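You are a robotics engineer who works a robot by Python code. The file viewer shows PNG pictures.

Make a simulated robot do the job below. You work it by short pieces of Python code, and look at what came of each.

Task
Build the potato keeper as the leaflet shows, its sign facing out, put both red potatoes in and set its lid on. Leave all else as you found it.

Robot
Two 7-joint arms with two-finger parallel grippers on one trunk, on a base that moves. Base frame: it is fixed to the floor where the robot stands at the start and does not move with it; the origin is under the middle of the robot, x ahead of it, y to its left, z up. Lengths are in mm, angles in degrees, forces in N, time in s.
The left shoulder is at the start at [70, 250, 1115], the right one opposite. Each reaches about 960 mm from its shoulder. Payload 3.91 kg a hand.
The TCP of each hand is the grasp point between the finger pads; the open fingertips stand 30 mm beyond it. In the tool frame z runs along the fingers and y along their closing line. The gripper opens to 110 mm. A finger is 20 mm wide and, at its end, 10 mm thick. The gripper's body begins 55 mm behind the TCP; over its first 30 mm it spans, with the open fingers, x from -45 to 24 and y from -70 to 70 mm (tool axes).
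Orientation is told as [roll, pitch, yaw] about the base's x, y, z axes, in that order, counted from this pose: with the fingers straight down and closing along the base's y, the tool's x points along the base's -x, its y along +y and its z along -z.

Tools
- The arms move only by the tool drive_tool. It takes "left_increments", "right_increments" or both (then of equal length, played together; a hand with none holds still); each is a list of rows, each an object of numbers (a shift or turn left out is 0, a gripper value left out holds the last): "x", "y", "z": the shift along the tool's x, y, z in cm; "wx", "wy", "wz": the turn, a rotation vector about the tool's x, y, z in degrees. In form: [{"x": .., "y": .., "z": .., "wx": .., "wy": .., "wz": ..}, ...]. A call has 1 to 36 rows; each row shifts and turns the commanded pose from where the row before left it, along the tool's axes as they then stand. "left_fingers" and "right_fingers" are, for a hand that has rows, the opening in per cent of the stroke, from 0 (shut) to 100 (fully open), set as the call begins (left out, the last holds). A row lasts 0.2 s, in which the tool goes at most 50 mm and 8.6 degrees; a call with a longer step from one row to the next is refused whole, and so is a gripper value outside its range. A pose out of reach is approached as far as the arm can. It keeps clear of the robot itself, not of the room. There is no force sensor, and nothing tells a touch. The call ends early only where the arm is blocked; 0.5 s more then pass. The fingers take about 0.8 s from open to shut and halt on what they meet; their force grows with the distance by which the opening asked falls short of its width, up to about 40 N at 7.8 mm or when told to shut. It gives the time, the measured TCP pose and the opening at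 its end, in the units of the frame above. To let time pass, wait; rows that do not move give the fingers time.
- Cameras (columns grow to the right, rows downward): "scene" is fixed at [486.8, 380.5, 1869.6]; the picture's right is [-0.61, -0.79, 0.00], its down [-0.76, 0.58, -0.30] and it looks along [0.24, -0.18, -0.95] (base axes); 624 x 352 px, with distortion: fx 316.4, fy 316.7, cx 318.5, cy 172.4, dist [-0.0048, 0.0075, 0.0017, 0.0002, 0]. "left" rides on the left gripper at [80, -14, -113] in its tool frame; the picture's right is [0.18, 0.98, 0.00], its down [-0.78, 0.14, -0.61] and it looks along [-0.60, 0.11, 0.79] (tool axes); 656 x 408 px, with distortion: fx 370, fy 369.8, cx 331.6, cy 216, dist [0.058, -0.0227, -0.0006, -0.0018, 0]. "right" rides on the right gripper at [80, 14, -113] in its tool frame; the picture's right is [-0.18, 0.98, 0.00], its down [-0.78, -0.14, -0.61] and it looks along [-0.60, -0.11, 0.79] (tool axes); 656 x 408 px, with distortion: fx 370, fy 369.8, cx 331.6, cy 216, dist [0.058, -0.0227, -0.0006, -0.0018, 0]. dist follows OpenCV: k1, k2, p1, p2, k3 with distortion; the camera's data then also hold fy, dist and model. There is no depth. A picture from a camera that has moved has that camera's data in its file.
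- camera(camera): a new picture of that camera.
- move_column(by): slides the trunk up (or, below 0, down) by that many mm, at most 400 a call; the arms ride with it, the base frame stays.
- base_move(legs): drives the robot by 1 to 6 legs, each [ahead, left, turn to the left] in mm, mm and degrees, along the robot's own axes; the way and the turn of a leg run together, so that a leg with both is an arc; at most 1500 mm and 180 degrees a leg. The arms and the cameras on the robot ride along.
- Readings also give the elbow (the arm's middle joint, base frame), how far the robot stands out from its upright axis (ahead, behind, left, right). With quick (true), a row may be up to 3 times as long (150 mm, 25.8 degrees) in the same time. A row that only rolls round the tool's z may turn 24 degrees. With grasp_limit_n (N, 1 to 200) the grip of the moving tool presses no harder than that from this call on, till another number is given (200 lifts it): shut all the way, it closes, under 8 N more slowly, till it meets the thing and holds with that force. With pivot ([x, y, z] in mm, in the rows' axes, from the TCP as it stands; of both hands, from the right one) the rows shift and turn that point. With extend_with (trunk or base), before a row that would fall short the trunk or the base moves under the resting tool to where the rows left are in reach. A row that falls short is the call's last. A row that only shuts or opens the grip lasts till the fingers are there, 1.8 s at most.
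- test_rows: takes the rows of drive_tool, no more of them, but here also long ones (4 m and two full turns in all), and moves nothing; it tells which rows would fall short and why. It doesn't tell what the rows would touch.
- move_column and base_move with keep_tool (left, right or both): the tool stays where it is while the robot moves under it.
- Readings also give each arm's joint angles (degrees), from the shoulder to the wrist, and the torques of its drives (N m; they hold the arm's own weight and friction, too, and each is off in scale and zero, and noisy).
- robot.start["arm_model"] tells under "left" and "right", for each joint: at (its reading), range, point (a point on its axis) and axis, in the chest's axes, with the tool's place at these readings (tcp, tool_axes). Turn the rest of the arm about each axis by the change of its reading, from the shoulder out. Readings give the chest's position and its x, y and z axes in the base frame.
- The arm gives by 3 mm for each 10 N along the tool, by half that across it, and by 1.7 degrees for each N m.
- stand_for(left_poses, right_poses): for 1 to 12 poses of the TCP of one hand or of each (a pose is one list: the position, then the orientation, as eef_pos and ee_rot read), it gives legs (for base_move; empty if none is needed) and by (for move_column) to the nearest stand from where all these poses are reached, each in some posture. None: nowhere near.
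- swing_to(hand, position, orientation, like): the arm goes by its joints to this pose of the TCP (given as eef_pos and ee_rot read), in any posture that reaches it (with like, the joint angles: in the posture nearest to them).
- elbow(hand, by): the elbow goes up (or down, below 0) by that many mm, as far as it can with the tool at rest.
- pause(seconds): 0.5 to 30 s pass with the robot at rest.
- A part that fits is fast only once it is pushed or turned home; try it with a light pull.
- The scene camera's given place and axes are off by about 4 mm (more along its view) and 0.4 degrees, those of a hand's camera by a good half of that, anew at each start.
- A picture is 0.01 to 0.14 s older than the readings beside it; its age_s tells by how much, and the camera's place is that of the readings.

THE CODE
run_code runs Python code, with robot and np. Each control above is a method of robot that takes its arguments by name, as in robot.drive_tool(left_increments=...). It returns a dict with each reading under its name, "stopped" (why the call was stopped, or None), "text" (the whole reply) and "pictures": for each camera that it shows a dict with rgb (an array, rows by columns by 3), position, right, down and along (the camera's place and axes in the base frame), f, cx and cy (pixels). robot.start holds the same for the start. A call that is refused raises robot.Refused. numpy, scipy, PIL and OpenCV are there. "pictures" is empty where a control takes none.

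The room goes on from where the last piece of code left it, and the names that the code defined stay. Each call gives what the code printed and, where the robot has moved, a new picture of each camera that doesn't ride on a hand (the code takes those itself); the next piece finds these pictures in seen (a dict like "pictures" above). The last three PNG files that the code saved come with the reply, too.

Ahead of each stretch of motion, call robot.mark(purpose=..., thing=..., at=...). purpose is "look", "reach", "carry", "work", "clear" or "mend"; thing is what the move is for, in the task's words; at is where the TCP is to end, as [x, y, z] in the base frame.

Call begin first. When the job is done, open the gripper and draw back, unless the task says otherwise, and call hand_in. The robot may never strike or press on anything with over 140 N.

Request:
begin()

```text
The code runs in /workdir/runs/start0.
t: 0.0
left_eef_pos: [421.9, 533.1, 1118.7]
left_ee_rot: [-0.1, 0.0, 0.0]
left_finger_gap: 110.0
left_joint angles: [6.2, 102.2, 14.3, 107.6, 108.4, -105.3, 21.0]
left_joint torques: [5.46, 25.0, 14.35, -1.35, 0.42, -0.27, -0.07]
left_elbow: [80.3, 639.1, 1208.2]
right_eef_pos: [423.6, 21.2, 1102.7]
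right_ee_rot: [-0.1, 0.0, 0.1]
right_finger_gap: 110.0
right_joint angles: [91.4, 11.4, -62.9, 109.8, 101.2, -115.1, 101.1]
right_joint torques: [21.93, 0.84, 7.43, -1.01, 0.29, -0.1, 0.12]
right_elbow: [463.4, -311.6, 1130.5]
trunk travel left (down, up): [-550.0, 390.0]
robot x, y, heading: [-2.8, -1.4, 0.1]
stands out: [534.0, 290.0, 717.0, 383.0]
chest position: [3.7, 0.6, 1115.0]
chest axes: [[1.0, 0.0, -0.0031], [0.0, 1.0, -0.0019], [0.0031, 0.0019, 1.0]]
at 0 s; pictures: scene
```

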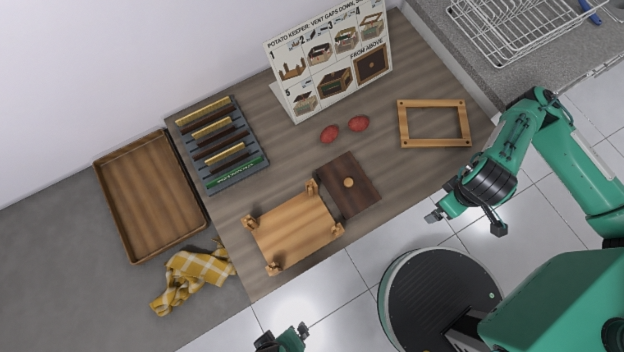

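```python
from PIL import Image
import cv2, os
print(robot.start.keys())
for k,v in robot.start.items():
    if k not in('pictures','text'): print(k, v)
def save(p,name,scale=2,crop=None):
    im=p['rgb']
    if crop: im=im[crop[1]:crop[3],crop[0]:crop[2]]
    im=cv2.resize(np.ascontiguousarray(im),None,fx=scale,fy=scale,interpolation=cv2.INTER_CUBIC)
    Image.fromarray(im).save(name)
P={}
for c in ['scene','left','right']:
    r=robot.camera(camera=c)
    P[c]=r['pictures'][c]
    print({k:v for k,v in P[c].items() if k!='rgb'})
save(P['scene'],'s.png',4,(150,0,500,310))
save(P['left'],'l.png',2)
save(P['right'],'r.png',2)
```

```text
dict_keys(['stopped', 'text', 't', 'left_eef_pos', 'left_ee_rot', 'left_finger_gap', 'left_joint angles', 'left_joint torques', 'left_elbow', 'right_eef_pos', 'right_ee_rot', 'right_finger_gap', 'right_joint angles', 'right_joint torques', 'right_elbow', 'trunk travel left (down, up)', 'robot x, y, heading', 'stands out', 'chest position', 'chest axes', 'pictures', 'arm_model'])
stopped None
t 0.0
left_eef_pos [421.9, 533.1, 1118.7]
left_ee_rot [-0.1, 0.0, 0.0]
left_finger_gap 110.0
left_joint angles [6.2, 102.2, 14.3, 107.6, 108.4, -105.3, 21.0]
left_joint torques [5.46, 25.0, 14.35, -1.35, 0.42, -0.27, -0.07]
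left_elbow [80.3, 639.1, 1208.2]
right_eef_pos [423.6, 21.2, 1102.7]
right_ee_rot [-0.1, 0.0, 0.1]
right_finger_gap 110.0
right_joint angles [91.4, 11.4, -62.9, 109.8, 101.2, -115.1, 101.1]
right_joint torques [21.93, 0.84, 7.43, -1.01, 0.29, -0.1, 0.12]
right_elbow [463.4, -311.6, 1130.5]
trunk travel left (down, up) [-550.0, 390.0]
robot x, y, heading [-2.8, -1.4, 0.1]
stands out [534.0, 290.0, 717.0, 383.0]
chest position [3.7, 0.6, 1115.0]
chest axes [[1.0, 0.0, -0.0031], [0.0, 1.0, -0.0019], [0.0031, 0.0019, 1.0]]
arm_model {'left': {'at': [6.23, 102.24, 14.33, 107.63, 108.38, -105.29, 20.96], 'range': [[-66.0, 170.0], [-23.0, 147.0], [-147.0, 147.0], [2.0, 144.0], [-164.0, 164.0], [-115.0, 115.0], [-172.0, 172.0]], 'point': [[66.6, 172.3, 0.9], [66.6, 247.9, 1.0], [63.7, 365.1, 26.5], [75.8, 637.6, 93.0], [187.5, 614.8, 130.8], [413.7, 527.6, 198.1], [414.0, 527.8, 143.1]], 'axis': [[0.0, -1.0, -0.0019], [0.9938, -0.0002, 0.1115], [0.0236, -0.9769, -0.2125], [0.3516, 0.2071, -0.913], [-0.8991, 0.3466, -0.2676], [-0.3585, -0.9335, -0.0045], [-0.0054, -0.0027, 1.0]], 'slides': [False, False, False, False, False, False, False], 'tcp': [414.7, 528.2, 8.1], 'tool_axes': [[-1.0, 0.0008, -0.0054], [0.0008, 1.0, 0.0027], [0.0054, 0.0027, -1.0]]}, 'right': {'at': [91.4, 11.43, -62.92, 109.76, 101.18, -115.07, 101.14], 'range': [[-66.0, 170.0], [-23.0, 147.0], [-147.0, 147.0], [2.0, 144.0], [-164.0, 164.0], [-115.0, 115.0], [-172.0, 172.0]], 'point': [[66.6, -176.5, 0.2], [66.6, -252.1, 0.1], [184.2, -275.9, 3.3], [461.8, -314.0, 19.9], [460.4, -206.7, 73.9], [415.8, 16.6, 180.9], [416.1, 16.7, 125.9]], 'axis': [[0.0, -1.0, -0.0019], [0.0275, 0.0019, -0.9996], [0.9798, -0.1982, 0.0266], [-0.1147, -0.4479, 0.8867], [-0.1771, 0.8875, 0.4254], [0.9812, 0.193, 0.0058], [0.0053,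 0.0029, -1.0]], 'slides': [False, False, False, False, False, False, False], 'tcp': [416.8, 17.1, -9.1], 'tool_axes': [[-1.0, 0.0001, -0.0053], [0.0001, 1.0, 0.0029], [0.0053, 0.0029, -1.0]]}}
{'position': array([ 486.8,  380.5, 1869.6]), 'right': array([-0.6098, -0.7926,  0.    ]), 'down': array([-0.7557,  0.5814, -0.3015]), 'along': array([ 0.239 , -0.1838, -0.9535]), 'f': 316.4, 'cx': 318.5, 'cy': 172.4, 'fy': 316.7, 'dist': array([-0.0048,  0.0075,  0.0017,  0.0002,  0.    ]), 'model': 'radial', 'age_s': 0.112}
{'position': array([ 343.7,  519.5, 1231.5]), 'right': array([-0.1761,  0.9843, -0.0031]), 'down': array([0.775 , 0.1406, 0.6162]), 'along': array([ 0.6069,  0.1062, -0.7876]), 'f': 370.0, 'cx': 331.6, 'cy': 216.0, 'fy': 369.8, 'dist': array([ 0.058 , -0.0227, -0.0006, -0.0018,  0.    ]), 'model': 'radial', 'age_s': 0.095}
{'position': array([ 343.3,   34.4, 1215.2]), 'right': array([ 1.782e-01,  9.840e-01, -9.000e-04]), 'down': array([ 0.7762, -0.14  ,  0.6148]), 'along': array([ 0.6048, -0.1103, -0.7887]), 'f': 370.0, 'cx': 331.6, 'cy': 216.0, 'fy': 369.8, 'dist': array([ 0.058 , -0.0227, -0.0006, -0.0018,  0.    ]), 'model': 'radial', 'age_s': 0.108}
at 0 s; pictures: s.png, l.png, r.png
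```

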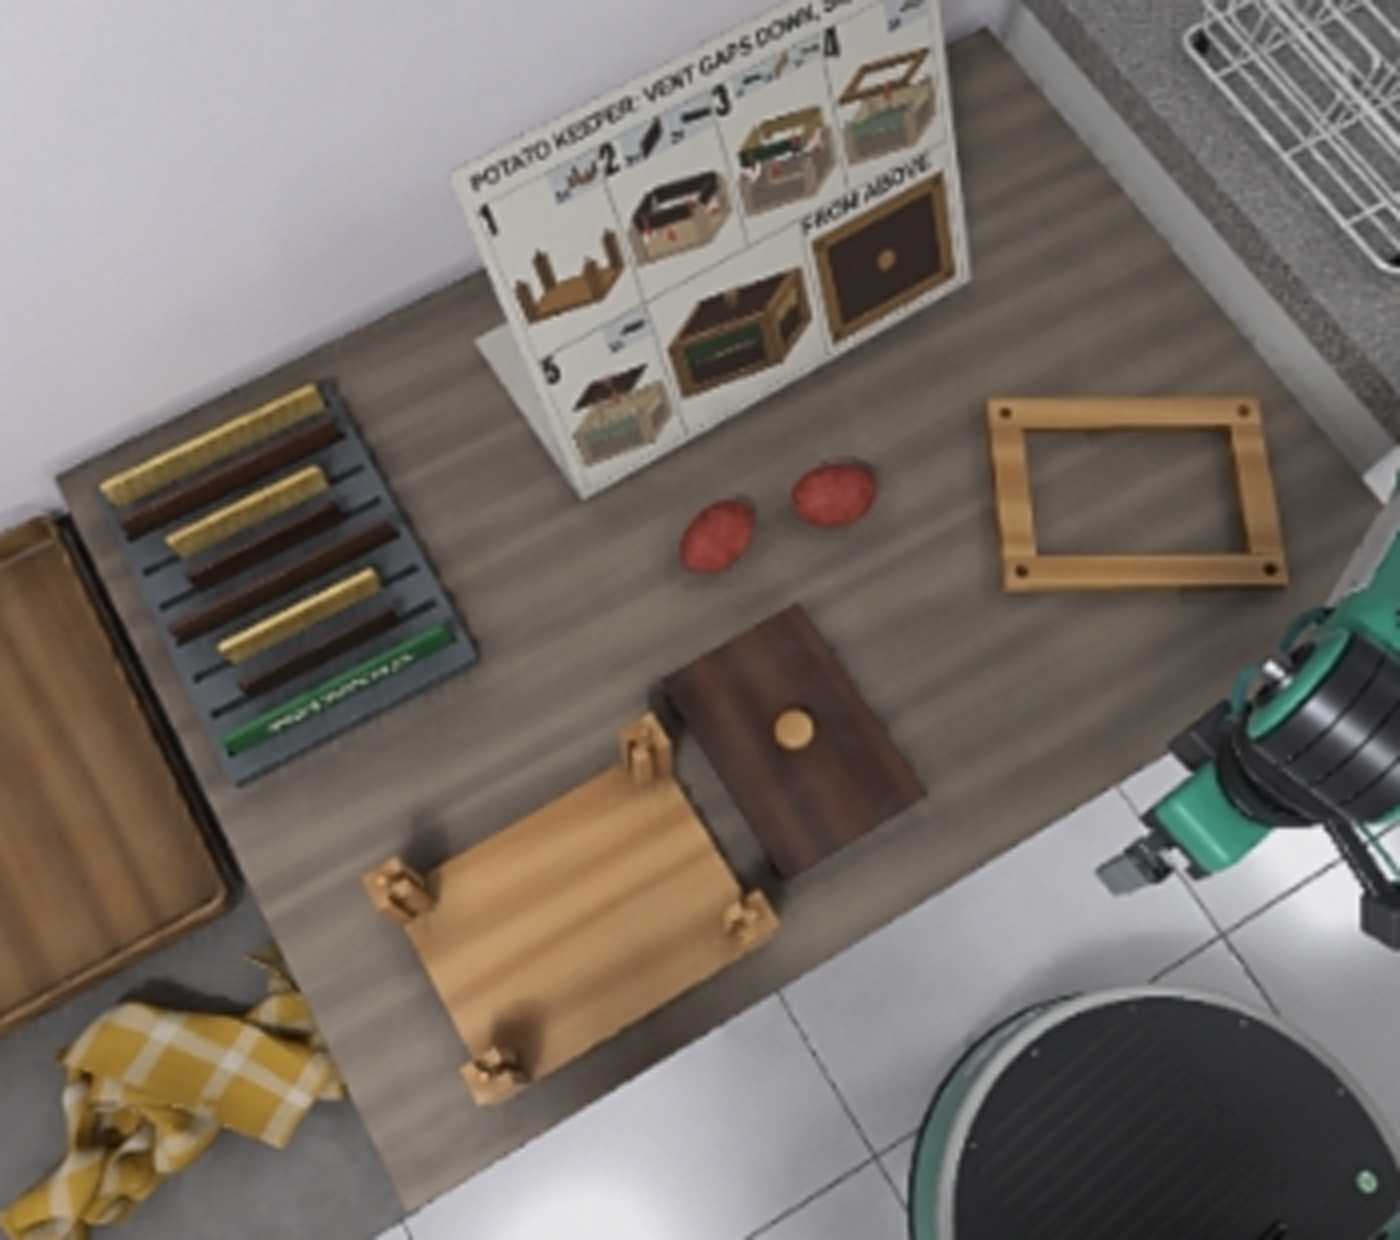

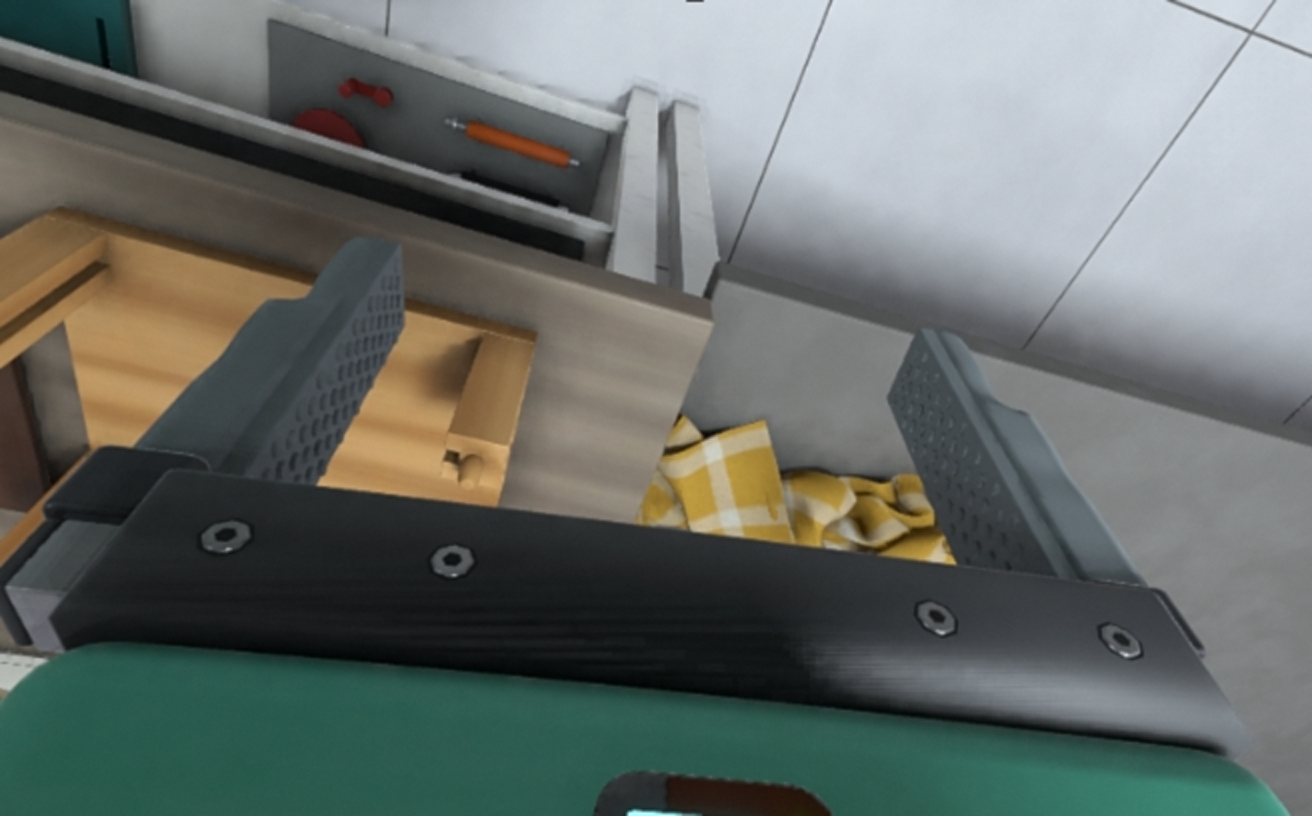

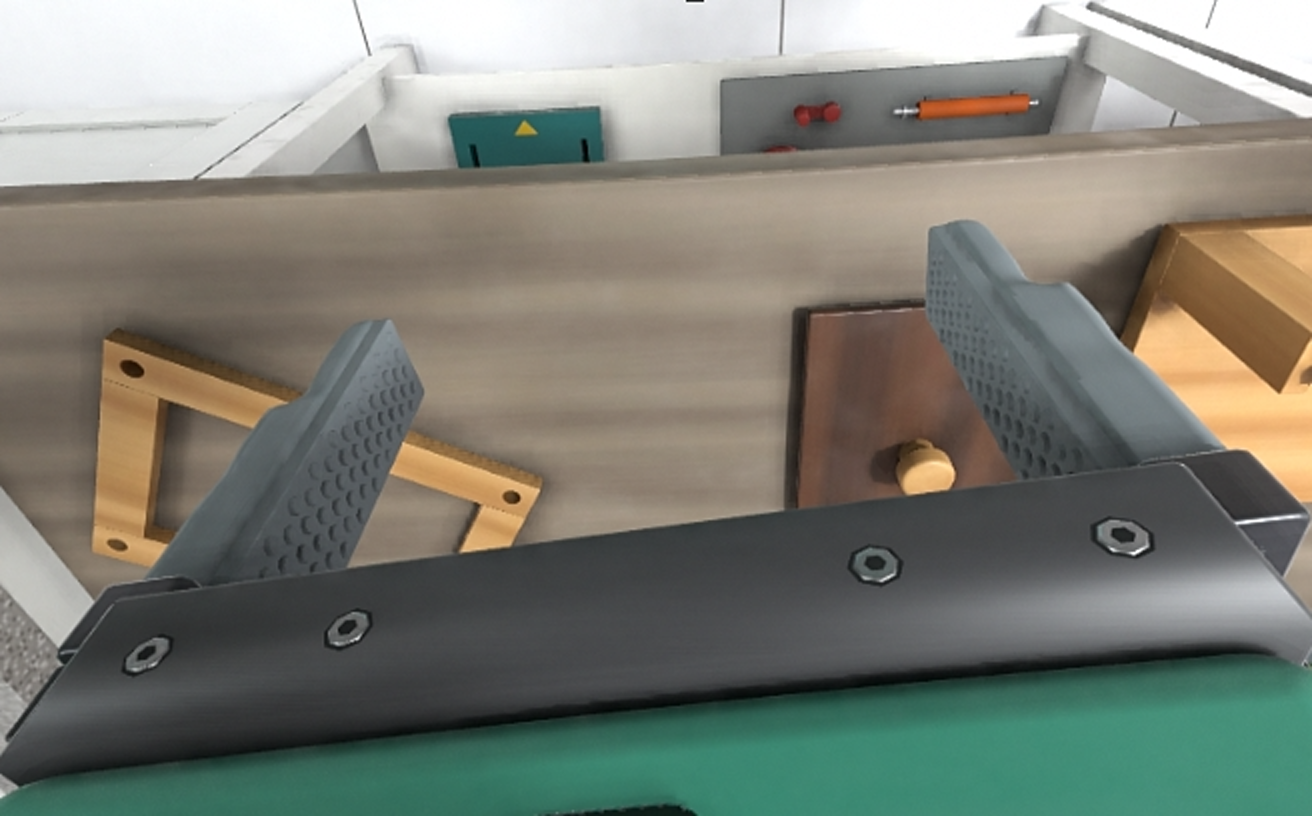

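```python
def avg(c,n=8):
    ps=[robot.camera(camera=c)['pictures'][c] for i in range(n)]
    p=dict(ps[-1]); p['rgb']=np.mean([q['rgb'].astype(float) for q in ps],0).round().astype(np.uint8)
    return p
S0=avg('scene',12)
def K(p): return np.array([[p['f'],0,p['cx']],[0,p['fy'],p['cy']],[0,0,1]])
def Rc(p):
    R=np.array([p['right'],p['down'],p['along']],float)
    u,s,vt=np.linalg.svd(R); return u@vt
def ray(p,u,v):
    x=cv2.undistortPoints(np.array([[[u,v]]],float),K(p),np.array(p['dist']))[0,0]
    d=Rc(p).T@np.array([x[0],x[1],1]); return d/np.linalg.norm(d)
def onz(p,u,v,z):
    d=ray(p,u,v); o=np.array(p['position'],float); return o+d*(z-o[2])/d[2]
def proj(p,X):
    X=np.atleast_2d(np.array(X,float)); Xc=(X-p['position'])@Rc(p).T
    return cv2.projectPoints(Xc,np.zeros(3),np.zeros(3),K(p),np.array(p['dist']))[0][:,0]
def tri(obs):
    A=np.zeros((3,3));b=np.zeros(3)
    for p,u,v in obs:
        d=ray(p,u,v);M=np.eye(3)-np.outer(d,d);A+=M;b+=M@p['position']
    X=np.linalg.solve(A,b)
    return X,[np.round(proj(p,X)[0]-[u,v],1) for p,u,v in obs]
save(S0,'s.png',9,(255,0,405,130))
save(S0,'s2.png',9,(165,85,280,205))
save(S0,'s3.png',8,(230,140,395,285))
L0=P['left'];R0=P['right']
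def s4(x,y): return (150+(x+.5)/4-.5,(y+.5)/4-.5)
def h2(x,y): return ((x+.5)/2-.5,(y+.5)/2-.5)
print('knob',tri([(S0,*s4(794,729)),(R0,*h2(926,471))]))
print('frame hole',tri([(S0,*s4(1269,569)),(R0,*h2(131,368))]))
print('frame hole',tri([(S0,*s4(1021,570)),(R0,*h2(512,496))]))
print('frame hole',tri([(S0,*s4(1243,411)),(R0,*h2(117,545))]))
print('table corner',tri([(S0,*s4(410,1213)),(L0,*h2(711,321))]))
print('lid corner',tri([(S0,*s4(927,794)),(R0,*h2(808,311))]))
```

```text
knob (array([649.79030546, 134.31553692, 886.87654345]), [array([ 0. , -0.2]), array([ 0.4, -0.3])])
frame hole (array([ 513.45883734, -284.08024272,  871.4093302 ]), [array([ 1. , -0.3]), array([ 3.9, -0. ])])
frame hole (array([ 644.41737244, -117.1632741 ,  865.08537352]), [array([ 0.4, -0.4]), array([ 1.5, -0.8])])
frame hole (array([ 635.23583566, -374.99859137,  871.76908889]), [array([ 0.8, -0.2]), array([ 2.7, -0.3])])
table corner (array([538.24034462, 582.1986331 , 874.86025239]), [array([ 0.9, -0.6]), array([2.4, 0.8])])
lid corner (array([545.74767876,  76.53788418, 862.19199636]), [array([ 0.1, -0.4]), array([ 0.8, -0.9])])
at 0 s; pictures: s.png, s2.png, s3.png
```

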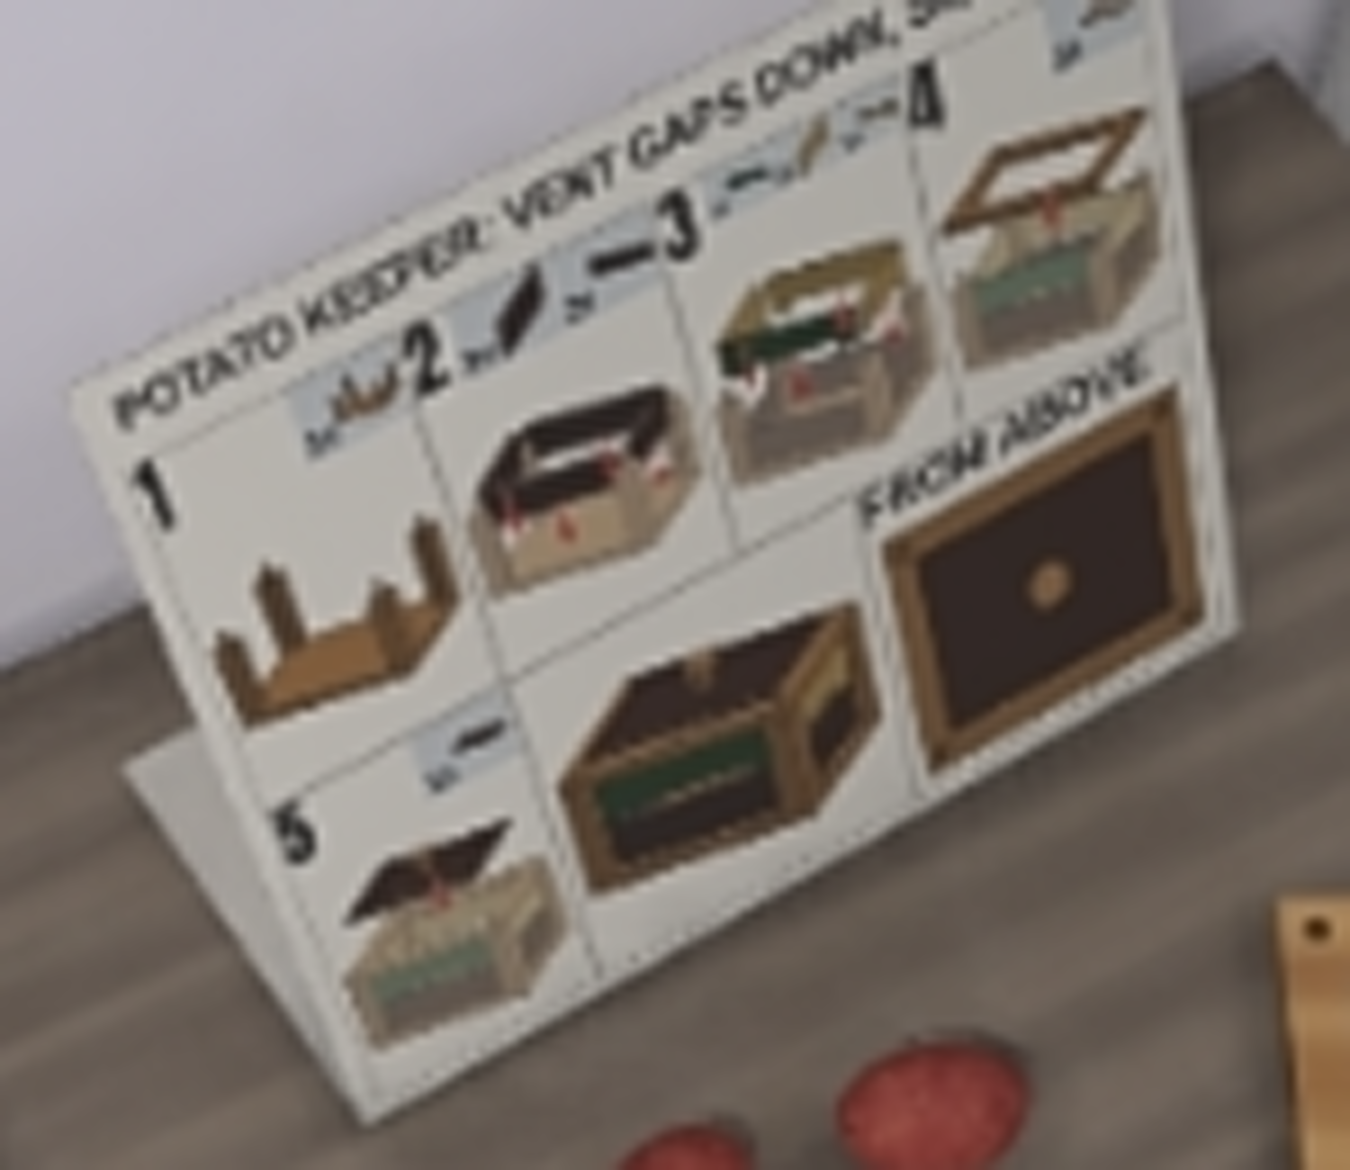

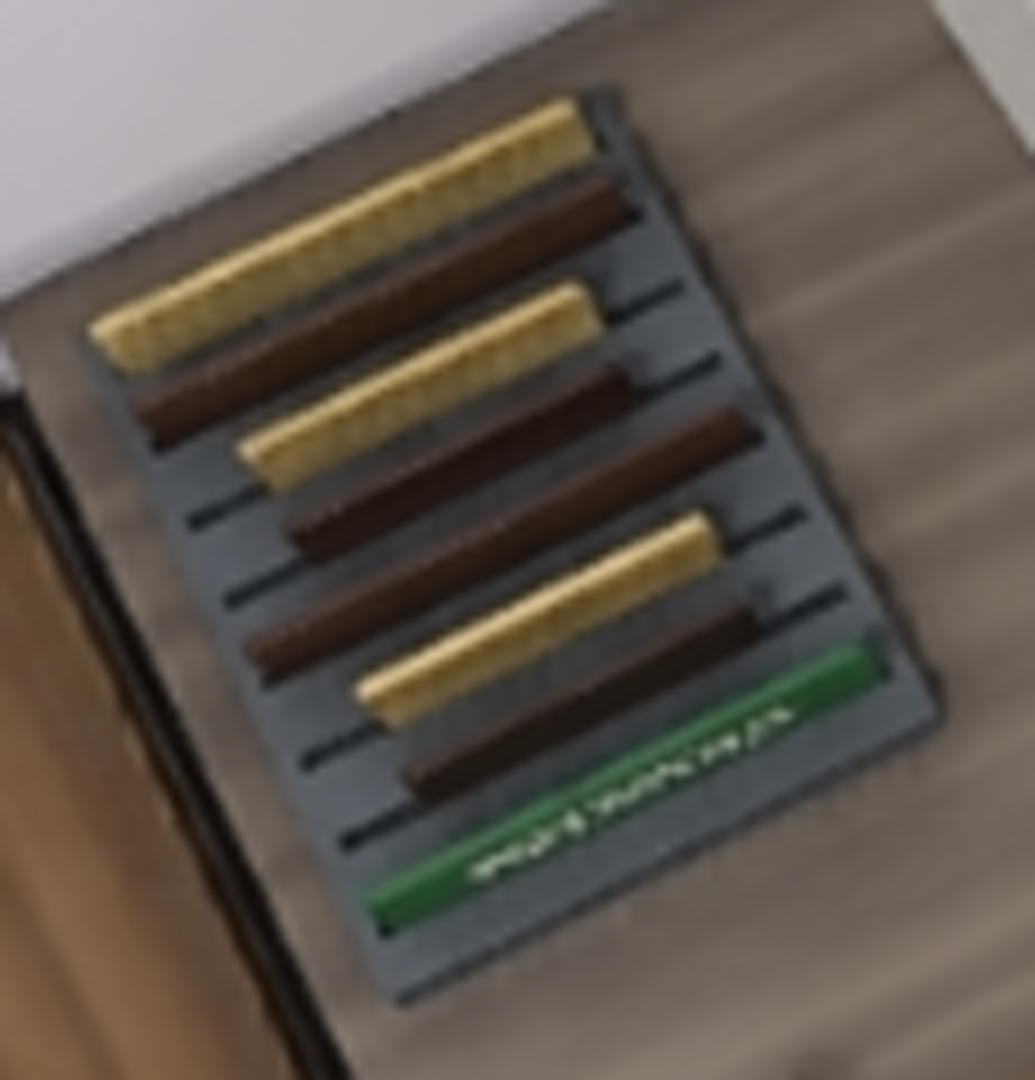

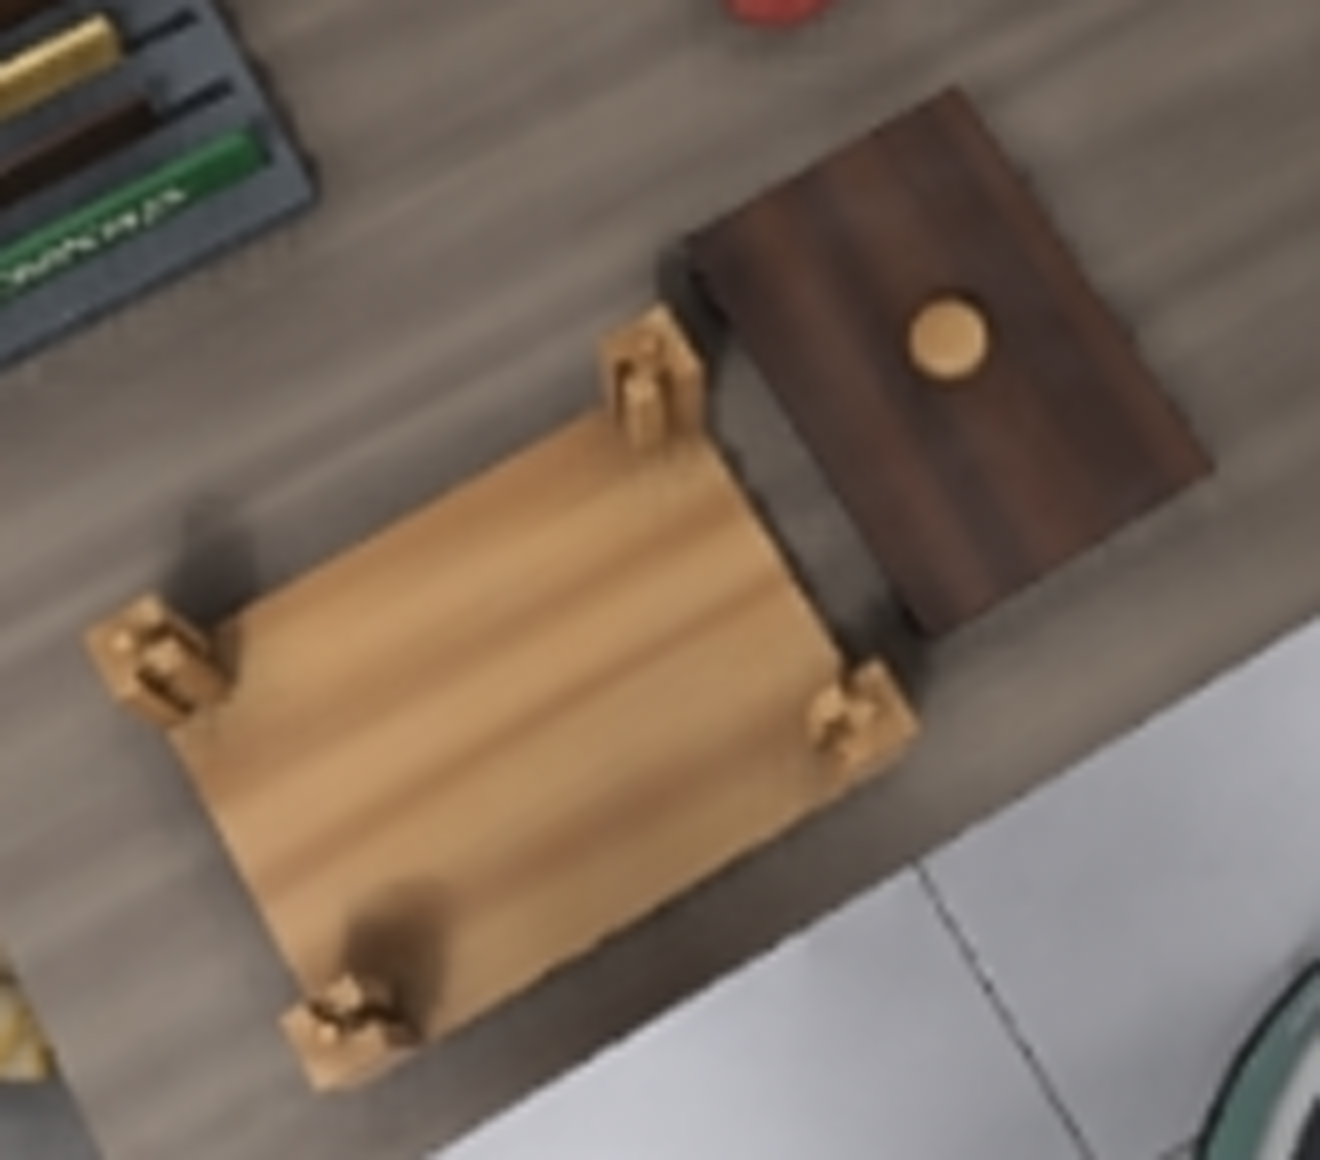

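```python
def ortho(p,z,x0,x1,y0,y1,s=1.2,grid=50,name=None):
    W=int((y1-y0)*s);H=int((x1-x0)*s)
    yy=y1-(np.arange(W)+.5)/s; xx=x1-(np.arange(H)+.5)/s
    Y,X=np.meshgrid(yy,xx)
    pts=np.stack([X,Y,np.full_like(X,z)],-1).reshape(-1,3)
    Xc=(pts-p['position'])@Rc(p).T
    a=Xc[:,0]/Xc[:,2];b=Xc[:,1]/Xc[:,2];r2=a*a+b*b;k1,k2,p1,p2,k3=p['dist']
    rad=1+k1*r2+k2*r2*r2
    u=p['f']*(a*rad+2*p1*a*b+p2*(r2+2*a*a))+p['cx'];v=p['fy']*(b*rad+p1*(r2+2*b*b)+2*p2*a*b)+p['cy']
    bad=(Xc[:,2]<=0)|(r2>2.0);u[bad]=-99;v[bad]=-99
    im=cv2.remap(p['rgb'],u.reshape(H,W).astype(np.float32),v.reshape(H,W).astype(np.float32),cv2.INTER_CUBIC)
    if grid:
        ov=im.copy()
        for x in range(int(np.ceil(x0/grid))*grid,int(x1),grid):
            r=int((x1-x)*s);cv2.line(ov,(0,r),(W,r),(0,255,255),1);cv2.putText(im,str(x),(0,r-2),0,.4,(0,0,255),1);cv2.putText(ov,str(x),(0,r-2),0,.4,(0,0,255),1)
        for y in range(int(np.ceil(y0/grid))*grid,int(y1),grid):
            c=int((y1-y)*s);cv2.line(ov,(c,0),(c,H),(0,255,255),1);cv2.putText(im,str(y),(c+2,12),0,.4,(0,0,255),1);cv2.putText(ov,str(y),(c+2,12),0,.4,(0,0,255),1)
        im=cv2.addWeighted(im,.75,ov,.25,0)
    if name: Image.fromarray(im).save(name)
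    return im
ortho(S0,855,400,1300,-500,800,1.15,name='o.png');
```

```text
at 0 s; pictures: o.png
```

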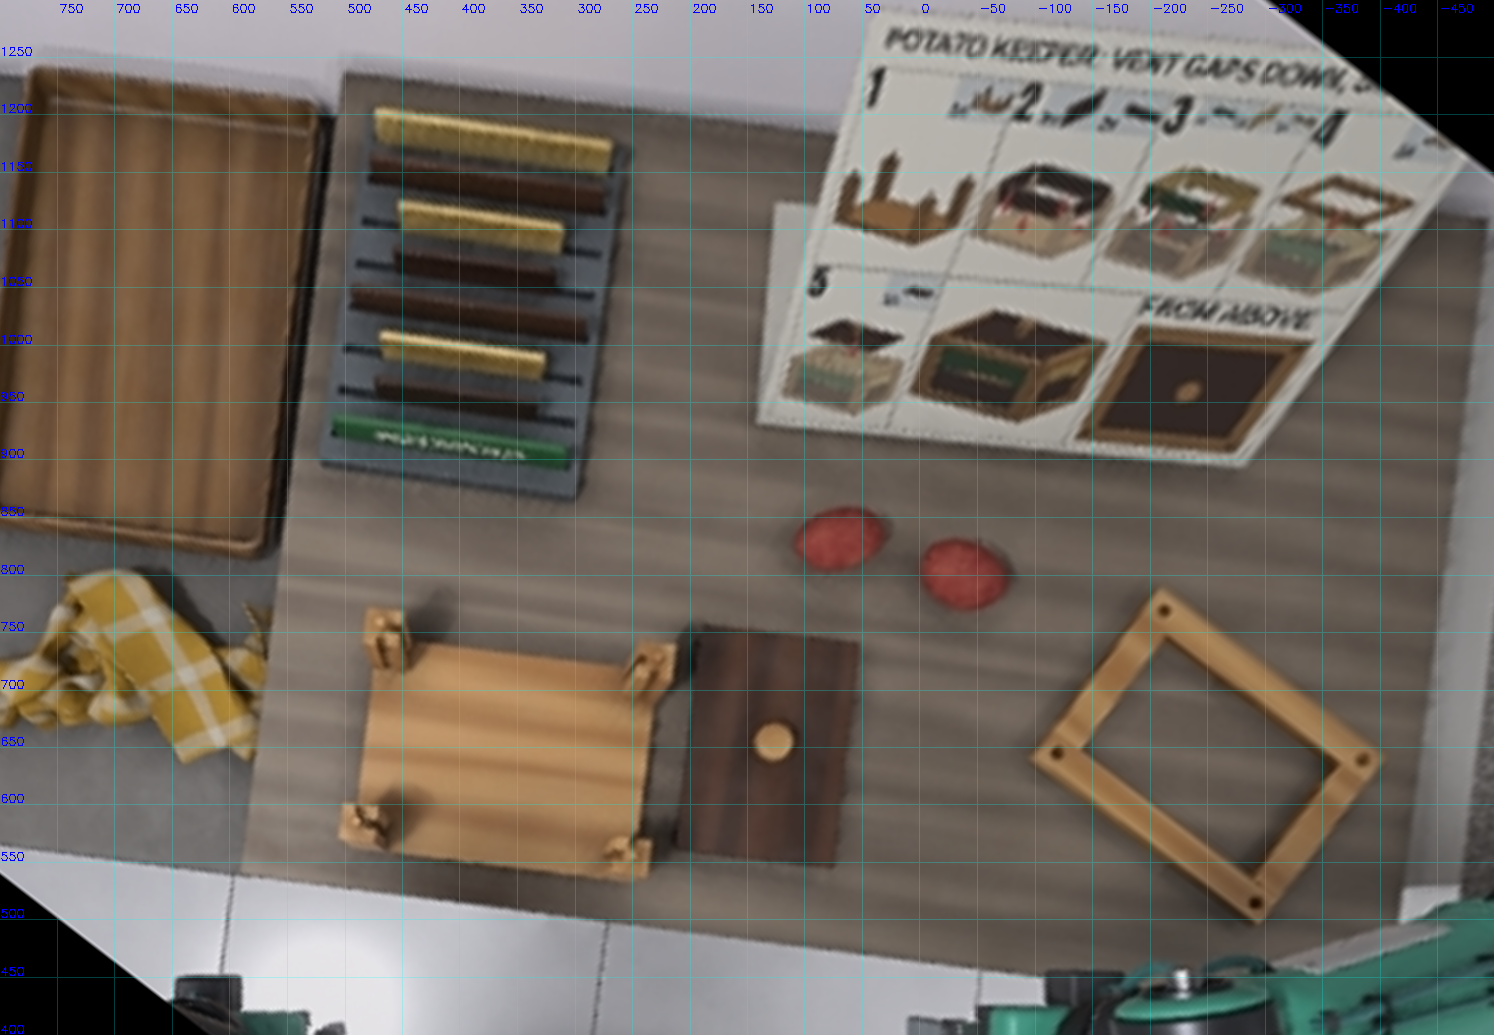

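```python
from scipy.spatial.transform import Rotation as Rot
from scipy.optimize import least_squares
save(S0,'s.png',4,(360,60,624,352))
# base disc outline
pts=[(380,290),(385,272),(400,256),(420,248),(440,247),(460,253),(480,266),(495,282),(381,315),(388,335),(398,350)]
for z in [150,200,250,300,350]:
    Q=np.array([onz(S0,u,v,z)[:2] for u,v in pts])
    r=least_squares(lambda c:np.linalg.norm(Q-c[:2],axis=1)-c[2],[0,0,280]);print(z,r.x.round(),np.abs(r.fun).max().round())
# shelf/legs
print('leg foot R',onz(R0,*h2(400,45),0),onz(R0,*h2(1060,5),0),onz(L0,*h2(645,82),0),onz(L0,*h2(685,95),0))
print('shelf',tri([(L0,*h2(268,19)),(R0,*h2(721,79))]),tri([(L0,*h2(577,162)),(R0,*h2(1037,102))]))
print(onz(S0,251,303,855),onz(S0,380,205,855))
```

```text
150 [-16.  -5. 304.] 13.0
200 [ -2.   7. 295.] 13.0
250 [ 13.  18. 286.] 13.0
300 [ 27.  29. 277.] 12.0
350 [ 42.  40. 268.] 12.0
leg foot R [ 502.41264062 -385.37334593    0.        ] [622.30263397 551.97177887   0.        ] [628.21888885 538.00782253   0.        ] [635.25240968 601.67953316   0.        ]
shelf (array([596.42740883,  65.1462977 , 171.86298244]), [array([-0.3, -4.2]), array([0.6, 3.8])]) (array([692.0061306 , 459.01175533, 193.12971173]), [array([ 0.3, -2.8]), array([0. , 3.1])])
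[541.26497279 591.95696791 855.        ] [530.88252286  93.9417552  855.        ]
at 0 s; pictures: s.png
```

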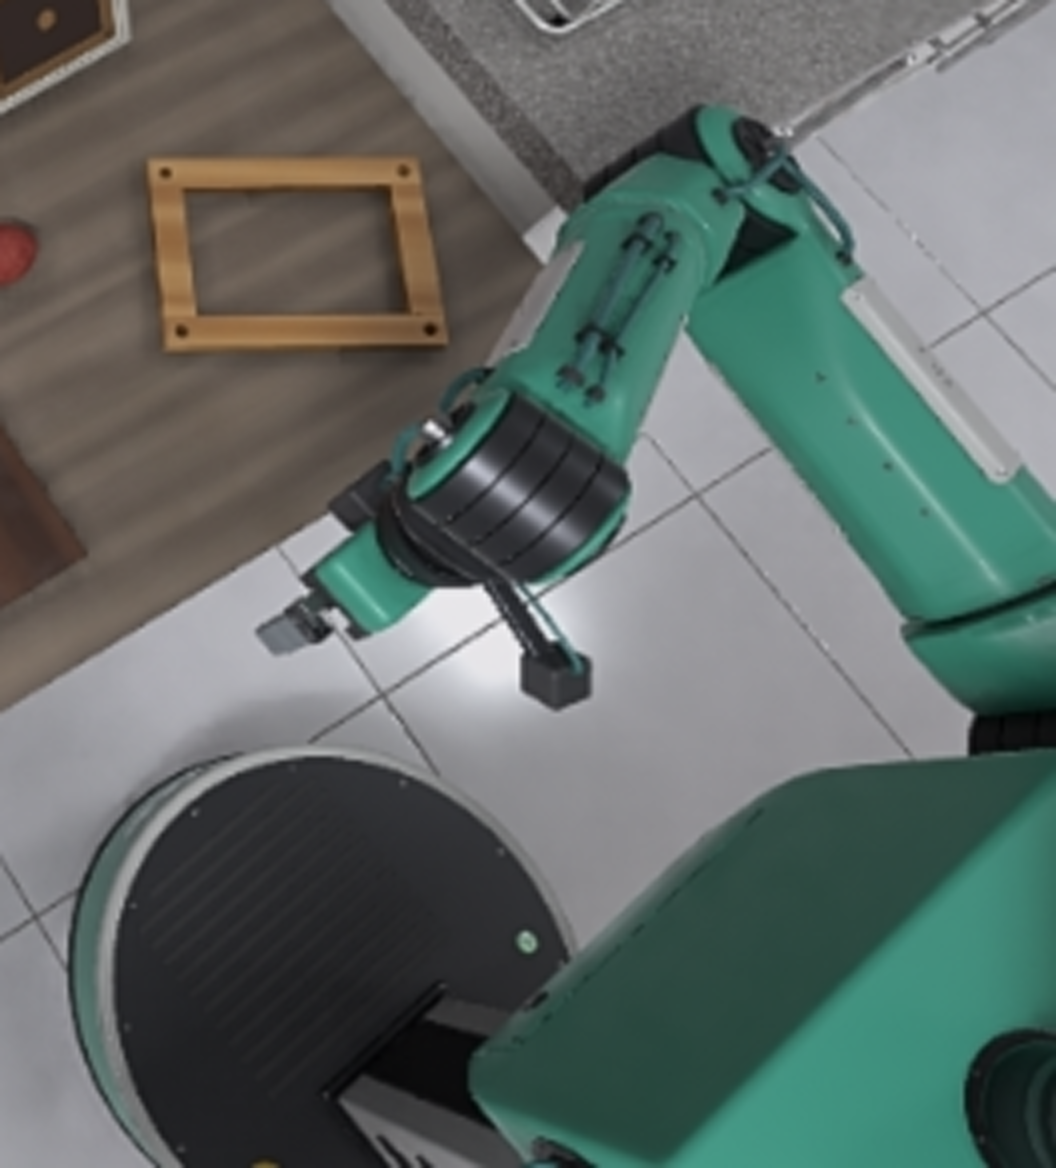

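```python
AM=robot.start['arm_model']
RD=np.diag([-1.,1,-1])
def Rof(rpy): return Rot.from_euler('xyz',rpy,degrees=True).as_matrix()@RD
def rpyof(R): return Rot.from_matrix(R@RD).as_euler('xyz',degrees=True)
def fk(h,q):
    m=AM[h];R=np.eye(3);t=np.zeros(3);pts=[]
    for i in range(7):
        a=np.array(m['axis'][i]);a=a/np.linalg.norm(a);p=np.array(m['point'][i])
        pts.append(R@p+t)
        th=np.radians(q[i]-m['at'][i]);Kx=np.array([[0,-a[2],a[1]],[a[2],0,-a[0]],[-a[1],a[0],0]])
        Ri=np.eye(3)+np.sin(th)*Kx+(1-np.cos(th))*Kx@Kx
        t=R@(p-Ri@p)+t;R=R@Ri
    return R@np.array(m['tcp'])+t,R@np.array(m['tool_axes']).T,pts
def Rz(a): return Rot.from_euler('z',a,degrees=True).as_matrix()
def ik(h,pos,rpy,stand,q0=None,tries=3):
    x,y,hd,z=stand;Rb=Rz(hd);p=Rb.T@(np.array(pos)-[x,y,z])-[4,2,0];R=Rb.T@Rof(rpy)
    rg=np.array(AM[h]['range']);mid=rg.mean(1);half=(rg[:,1]-rg[:,0])/2
    def f(q):
        a,B,_=fk(h,q)
        return np.r_[a-p,200*Rot.from_matrix(B@R.T).as_rotvec(),0.3*((q-mid)/half)**4]
    best=None;rs=np.random.RandomState(0)
    for k in range(tries):
        s=np.array(q0 if q0 is not None else AM[h]['at'],float)
        if k==1: s[6]=s[6]-90*np.sign(s[6]+1e-3)
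        if k>1: s=s+rs.randn(7)*25
        s=np.clip(s,rg[:,0]+1,rg[:,1]-1)
        r=least_squares(f,s,bounds=(rg[:,0],rg[:,1]),max_nfev=50)
        e=np.linalg.norm(r.fun[:6]);mg=np.min(half-np.abs(r.x-mid))
        if best is None or (e<1 and best[1]>=1) or (e<best[1] and best[1]>=1): best=(r.x,e,mg)
        if e<1:break
    return best
def poses(yw): return [((1153,370,905),yw),((1153,370,1030),yw),((897,407,905),yw),((565,370,905),yw),((565,370,1030),yw),((715,352,905),yw),((652,470,905),-7),((628,250,905),-7),((628,250,1030),-7)]
import time;t0=time.time()
for st in [(215,0,-40,1150),(205,-80,-50,1150),(225,80,-35,1200),(205,-80,-60,1200),(215,0,-50,1200)]:
  for yw in (-97,83):
    print(st,yw)
    for p,yy in poses(yw):
        q,e,mg=ik('left',p,[0,0,yy],st);print('   ',p,q.round().astype(int),round(e,1),round(mg))
print(time.time()-t0)
```

```text
(215, 0, -40, 1150) -97
    (1153, 370, 905) [  64   66  -40   26   62  -92 -102] 0.0 23
    (1153, 370, 1030) [  85   67  -51   25   58 -102 -103] 0.0 13
    (897, 407, 905) [ 40 117 -74  98 109 -59 -78] 0.0 30
    (565, 370, 905) [   7  145 -101  144  164   -2 -140] 7.2 0
    (565, 370, 1030) [  98  147  -74  144  104 -115  -59] 51.9 0
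    (715, 352, 905) [ 38 135 -84 131  98 -43 -63] 0.0 12
    (652, 470, 905) [  27  143 -100  124  125  -26  -13] 0.0 4
    (628, 250, 905) [-15 145 -63 144 164  -6 -19] 34.0 0
    (628, 250, 1030) [ 48 147 -61 144 120 -67  31] 32.1 0
(215, 0, -40, 1150) 83
    (1153, 370, 905) [ 68  68 -52  26  71 -90  79] 0.0 24
    (1153, 370, 1030) [  91   68  -67   25   68 -100   78] 0.0 15
    (897, 407, 905) [ 27 119 -69  98 116 -53  98] 0.0 28
    (565, 370, 905) [  20  147 -103  144  -84   12  -75] 7.1 0
    (565, 370, 1030) [  98  147  -74  144  104 -115  121] 51.9 0
    (715, 352, 905) [  9 139 -76 131 119 -21 104] 0.0 8
    (652, 470, 905) [  27  143 -100  124  125  -26  -13] 0.0 4
    (628, 250, 905) [-15 145 -63 144 164  -6 -19] 34.0 0
    (628, 250, 1030) [ 48 147 -61 144 120 -67  31] 32.1 0
(205, -80, -50, 1150) -97
    (1153, 370, 905) [  67   78  -57    6   79  -84 -120] 15.0 4
    (1153, 370, 1030) [ 100   77  -33    6   23  -95 -122] 15.7 4
    (897, 407, 905) [ 58 127 -97  85 115 -61 -97] 0.0 20
    (565, 370, 905) [  -3  133 -124  129   69   29  -49] 0.0 14
    (565, 370, 1030) [  83  147  -84  119   98 -115  -74] 156.9 0
    (715, 352, 905) [  34  144 -105  119  126  -31 -100] 0.0 3
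    (652, 470, 905) [  38  146 -121  106  145  -32  -43] 0.0 1
    (628, 250, 905) [-19 141 -96 141  85  23  43] 0.0 3
    (628, 250, 1030) [  97  147  -76  139  101 -115   36] 58.3 0
(205, -80, -50, 1150) 83
    (1153, 370, 905) [ 72  78 -85   6 101 -82  60] 15.1 4
    (1153, 370, 1030) [ -64  107  -55    6   30   89 -124] 15.8 2
    (897, 407, 905) [ 40 126 -95  85 131 -51  75] 0.0 21
    (565, 370, 905) [ -15  129 -121  129   77   38  126] 0.0 15
    (565, 370, 1030) [  83  147  -84  119   98 -115  106] 156.8 0
    (715, 352, 905) [  30  143 -105  119  131  -28   76] 0.0 4
    (652, 470, 905) [  38  146 -121  106  145  -32  -43] 0.0 1
    (628, 250, 905) [-19 141 -96 141  85  23  43] 0.0 3
    (628, 250, 1030) [  97  147  -76  139  101 -115   36] 58.3 0
(225, 80, -35, 1200) -97
    (1153, 370, 905) [ 61  58 -43  36  64 -90 -90] 0.0 25
    (1153, 370, 1030) [ 79  62 -61  40  72 -98 -87] 0.0 17
    (897, 407, 905) [-38  67  40 103  72 -94 -64] 0.0 21
    (565, 370, 905) [-44 141 -60 144 -74 -24 121] 46.8 0
    (565, 370, 1030) [ 56 147 -79 144 114 -66 -71] 65.3 0
    (715, 352, 905) [  0 125 -53 136  81 -30 -29] 0.0 8
    (652, 470, 905) [ -5 134 -78 134  86  -4  41] 0.0 10
    (628, 250, 905) [-33 134 -23 144  71 -23  94] 37.1 0
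    (628, 250, 1030) [ -2 147 -29 144 134 -38  38] 54.4 0
(225, 80, -35, 1200) 83
    (1153, 370, 905) [ 63  58 -49  36  68 -89  91] 0.0 26
    (1153, 370, 1030) [ 78  62 -60  40  71 -98  93] 0.0 17
    (897, 407, 905) [-38  67  39 103  72 -94 116] 0.0 21
    (565, 370, 905) [-38 138 -62 144 -71 -19 -63] 46.8 0
    (565, 370, 1030) [ 56 147 -79 144 114 -66 109] 65.2 0
    (715, 352, 905) [ -3 126 -52 136  82 -28 152] 0.0 8
    (652, 470, 905) [ -5 134 -78 134  86  -4  41] 0.0 10
    (628, 250, 905) [-33 134 -23 144  71 -23  94] 37.1 0
    (628, 250, 1030) [ -2 147 -29 144 134 -38  38] 54.4 0
(205, -80, -60, 1200) -97
    (1153, 370, 905) [   2   85  -75    6  163  -75 -125] 23.5 1
    (1153, 370, 1030) [  92   92  -65    6   63  -89 -123] 18.4 4
    (897, 407, 905) [  50  129 -118   79  141  -45 -116] 0.0 18
    (565, 370, 905) [  34  144 -147  121   28   12  -17] 0.0 0
    (565, 370, 1030) [ -22  118 -142  123   75   66  -53] 0.0 5
    (715, 352, 905) [  -1  124 -121  112   60   30  -22] 0.0 23
    (652, 470, 905) [ -13  102 -138   98   81   61   53] 0.0 9
    (628, 250, 905) [  -7  127 -116  135   96   27   29] 0.0 9
    (628, 250, 1030) [ -26  141 -119  138   68   45   53] 0.0 6
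(205, -80, -60, 1200) 83
    (1153, 370, 905) [  -6   85  -52    6  -33   75 -124] 23.5 4
    (1153, 370, 1030) [ -22   94  -81    6   13   85 -127] 18.4 4
    (897, 407, 905) [  47  128 -118   79  145  -44   62] 0.0 19
    (565, 370, 905) [  -5  110 -141  121   89   52  120] 0.0 6
    (565, 370, 1030) [  -3  133 -146  123   60   47  137] 0.0 1
    (715, 352, 905) [  40  143 -125  112  138  -22   65] 0.0 4
    (652, 470, 905) [ -13  102 -138   98   81   61   53] 0.0 9
    (628, 250, 905) [  -7  127 -116  135   96   27   29] 0.0 9
    (628, 250, 1030) [ -26  141 -119  138   68   45   53] 0.0 6
(215, 0, -50, 1200) -97
    (1153, 370, 905) [  28   78  -18   28   76  -85 -103] 0.0 26
    (1153, 370, 1030) [  47   84  -28   33   72  -97 -101] 0.0 18
    (897, 407, 905) [ 40 123 -94  96 120 -44 -88] 0.0 24
    (565, 370, 905) [   7  132 -121  139  111   17  -89] 0.0 5
    (565, 370, 1030) [ -31  142 -117  142   72   47  -52] 0.0 2
    (715, 352, 905) [ -9 133 -90 128  60  10 -17] 0.0 14
    (652, 470, 905) [ -13  125 -110  119   71   31   51] 0.0 22
    (628, 250, 905) [-10 132 -85 144 -36 -10 172] 20.1 0
    (628, 250, 1030) [ 108  147  -88  144   98 -115   43] 42.8 0
(215, 0, -50, 1200) 83
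    (1153, 370, 905) [ 29  78 -20  28  77 -85  77] 0.0 26
    (1153, 370, 1030) [ 57  85 -44  33  77 -95  79] 0.0 20
    (897, 407, 905) [ 24 123 -89  96 135 -37  83] 0.0 24
    (565, 370, 905) [ -17  125 -110  139  104   33  103] 0.0 5
    (565, 370, 1030) [ -43  137 -114  142   77   58  124] 0.0 2
    (715, 352, 905) [ 15 134 -98 128 120 -10  96] 0.0 13
    (652, 470, 905) [ -13  125 -110  119   71   31   51] 0.0 22
    (628, 250, 905) [-10 132 -85 144 -36 -10 172] 20.1 0
    (628, 250, 1030) [ 108  147  -88  144   98 -115   43] 42.8 0
25.470502853393555
at 0 s; pictures: none, as the robot has not moved
```

```python
for st in [(250,440,-30,1150),(265,420,-28,1200),(270,450,-30,1200)]:
  for yw in (-97,83):
    print(st,yw)
    for p,yy in poses(yw):
        q,e,mg=ik('left',p,[0,0,yy],st);print('   ',p,q.round().astype(int),round(e,1),round(mg))
  for p,yy in [((590,-200,880),50),((830,70,885),-80),((800,-40,885),-80),((650,134,890),-7),((640,360,1020),-7),((640,360,1020),83),((565,370,990),83),((715,352,990),83)]:
        q,e,mg=ik('right',p,[0,0,yy],st);print('  R',p,q.round().astype(int),round(e,1),round(mg))
a=ortho(S0,0,-200,900,-200,1100,.6,100);b=ortho(L0,0,-200,900,-200,1100,.6,100)
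Image.fromarray(np.hstack([a,b])).save('o.png')
print(robot.stand_for(left_poses=[[*p,0,0,yy] for p,yy in poses(-97)]))
```

```text
(250, 440, -30, 1150) -97
    (1153, 370, 905) [ 83  22 -78  24  79 -88 -65] 0.0 22
    (1153, 370, 1030) [  91   21  -66   23   68 -100  -67] 0.0 15
    (897, 407, 905) [-60 139  38 103 108 -57 -21] 0.0 6
    (565, 370, 905) [-66 147  56 144  86 -56  39] 31.5 0
    (565, 370, 1030) [-65 147  81 142 108 -77  38] 0.0 0
    (715, 352, 905) [-64 146  49 125  95 -58  14] 0.0 1
    (652, 470, 905) [-49 140  30 144  86 -48 111] 5.8 0
    (628, 250, 905) [-66 147  58 129  94 -50 113] 77.0 0
    (628, 250, 1030) [-66 147  77 125 106 -70 112] 46.4 0
(250, 440, -30, 1150) 83
    (1153, 370, 905) [ 83  22 -78  24  79 -88 115] 0.0 22
    (1153, 370, 1030) [ 92  21 -73  23  75 -98 114] 0.0 17
    (897, 407, 905) [-60 139  38 103 108 -57 159] 0.0 6
    (565, 370, 905) [ -66  147   56  144   86  -56 -141] 31.4 0
    (565, 370, 1030) [ -64  147   81  142  108  -77 -142] 0.0 0
    (715, 352, 905) [ -64  145   50  125   95  -58 -166] 0.0 2
    (652, 470, 905) [-49 140  30 144  86 -48 111] 5.8 0
    (628, 250, 905) [-66 147  58 129  94 -50 113] 77.0 0
    (628, 250, 1030) [-66 147  77 125 106 -70 112] 46.4 0
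  R (590, -200, 880) [ 73  57 -79  92  81 -88 -46] 0.0 27
  R (830, 70, 885) [ 78  13 -81  69  77 -91 105] 0.0 24
  R (800, -40, 885) [ 77  23 -78  68  76 -92  94] 0.0 23
  R (650, 134, 890) [ 73  29 -82 111  77 -95  57] 0.0 20
  R (640, 360, 1020) [100   1 -89 107 100 -88  84] 0.0 24
  R (640, 360, 1020) [101   1 -90 107 101 -87  -7] 0.0 24
  R (565, 370, 990) [ 98   1 -91 120  97 -85   6] 0.0 24
  R (715, 352, 990) [ 99  -3 -94  94  98 -85 -17] 0.0 20
(265, 420, -28, 1200) -97
    (1153, 370, 905) [ 77  23 -69  30  71 -87 -64] 0.0 28
    (1153, 370, 1030) [ 91  26 -88  35  89 -92 -61] 0.0 23
    (897, 407, 905) [-64 141  36 104 104 -51 -19] 0.0 2
    (565, 370, 905) [  55   33  -82  143   63 -106   35] 0.0 1
    (565, 370, 1030) [-66 147  73 144 102 -69  37] 17.0 0
    (715, 352, 905) [ 75  44 -92 126  74 -86  13] 0.0 18
    (652, 470, 905) [-61 140  30 144  71 -49 119] 5.2 0
    (628, 250, 905) [-66 147  51 132  87 -42 114] 99.4 0
    (628, 250, 1030) [-66 147  70 130 101 -62 113] 57.4 0
(265, 420, -28, 1200) 83
    (1153, 370, 905) [ 80  24 -85  30  85 -83 117] 0.0 28
    (1153, 370, 1030) [  80   22  -47   34   52 -103  116] 0.0 12
    (897, 407, 905) [-63 142  34 104 106 -49 160] 0.0 3
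    (565, 370, 905) [  57   33  -84  143   63 -104 -144] 0.0 1
    (565, 370, 1030) [ -66  147   73  144  102  -69 -143] 17.0 0
    (715, 352, 905) [ -66  147   44  127   88  -50 -162] 12.5 0
    (652, 470, 905) [-61 140  30 144  71 -49 119] 5.2 0
    (628, 250, 905) [-66 147  51 132  87 -42 114] 99.4 0
    (628, 250, 1030) [-66 147  70 130 101 -62 113] 57.4 0
  R (590, -200, 880) [ 57  59 -65  96  73 -88 -44] 0.0 27
  R (830, 70, 885) [ 72  16 -81  74  73 -89 109] 0.0 26
  R (800, -40, 885) [ 72  27 -80  74  74 -88  99] 0.0 27
  R (650, 134, 890) [ 78  30 -95 113  76 -84  63] 0.0 31
  R (640, 360, 1020) [ 93   0 -91 111  93 -88  89] 0.0 23
  R (640, 360, 1020) [ 95   0 -93 111  94 -85  -1] 0.0 23
  R (565, 370, 990) [ 91  -1 -94 122  89 -86  12] 0.0 22
  R (715, 352, 990) [ 91  -2 -94  97  90 -86 -12] 0.0 21
(270, 450, -30, 1200) -97
    (1153, 370, 905) [ 76  24 -69  32  70 -87 -61] 0.0 28
    (1153, 370, 1030) [ 90  27 -85  36  86 -93 -58] 0.0 22
    (897, 407, 905) [-65 141  37 104 104 -51 -16] 0.0 1
    (565, 370, 905) [  58   30  -84  140   64 -104   39] 0.0 4
    (565, 370, 1030) [-66 147  73 144 100 -67  39] 23.9 0
    (715, 352, 905) [-66 147  44 127  88 -49  19] 21.6 0
    (652, 470, 905) [-64 141  35 144  71 -52 125] 1.8 0
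    (628, 250, 905) [-66 147  51 131  88 -41 115] 110.0 0
    (628, 250, 1030) [-66 147  70 129 101 -60 114] 68.3 0
(270, 450, -30, 1200) 83
    (1153, 370, 905) [ 80  25 -85  32  85 -83 120] 0.0 30
    (1153, 370, 1030) [  82   25  -60   36   64 -100  120] 0.0 15
    (897, 407, 905) [-64 143  35 104 105 -50 163] 0.0 2
    (565, 370, 905) [   9   23  -44  144   30 -115  172] 63.9 0
    (565, 370, 1030) [ -66  147   73  144  100  -67 -141] 23.9 0
    (715, 352, 905) [ -66  147   44  127   88  -49 -161] 21.6 0
    (652, 470, 905) [-64 141  35 144  71 -52 125] 1.8 0
    (628, 250, 905) [-66 147  51 131  88 -41 115] 110.0 0
    (628, 250, 1030) [-66 147  70 129 101 -60 114] 68.3 0
  R (590, -200, 880) [ 70  59 -82  91  80 -82 -48] 0.0 33
  R (830, 70, 885) [ 71  15 -79  71  71 -90 104] 0.0 25
  R (800, -40, 885) [ 72  25 -78  71  74 -88  94] 0.0 27
  R (650, 134, 890) [ 74  32 -90 112  74 -87  57] 0.0 28
  R (640, 360, 1020) [ 94   3 -92 112  93 -87  87] 0.0 26
  R (640, 360, 1020) [ 94   3 -92 112  93 -87  -3] 0.0 26
  R (565, 370, 990) [ 90   2 -93 124  88 -88   8] 0.0 20
  R (715, 352, 990) [ 92   0 -95  99  91 -85 -14] 0.0 23
{'stopped': None, 'text': 'legs: [[300.0, 525.0, 0.0], [0.0, 0.0, -60.0]]\nby: 300.0', 'legs': [[300.0, 525.0, 0.0], [0.0, 0.0, -60.0]], 'by': 300.0, 'pictures': {}}
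at 0 s; pictures: scene, o.png
```

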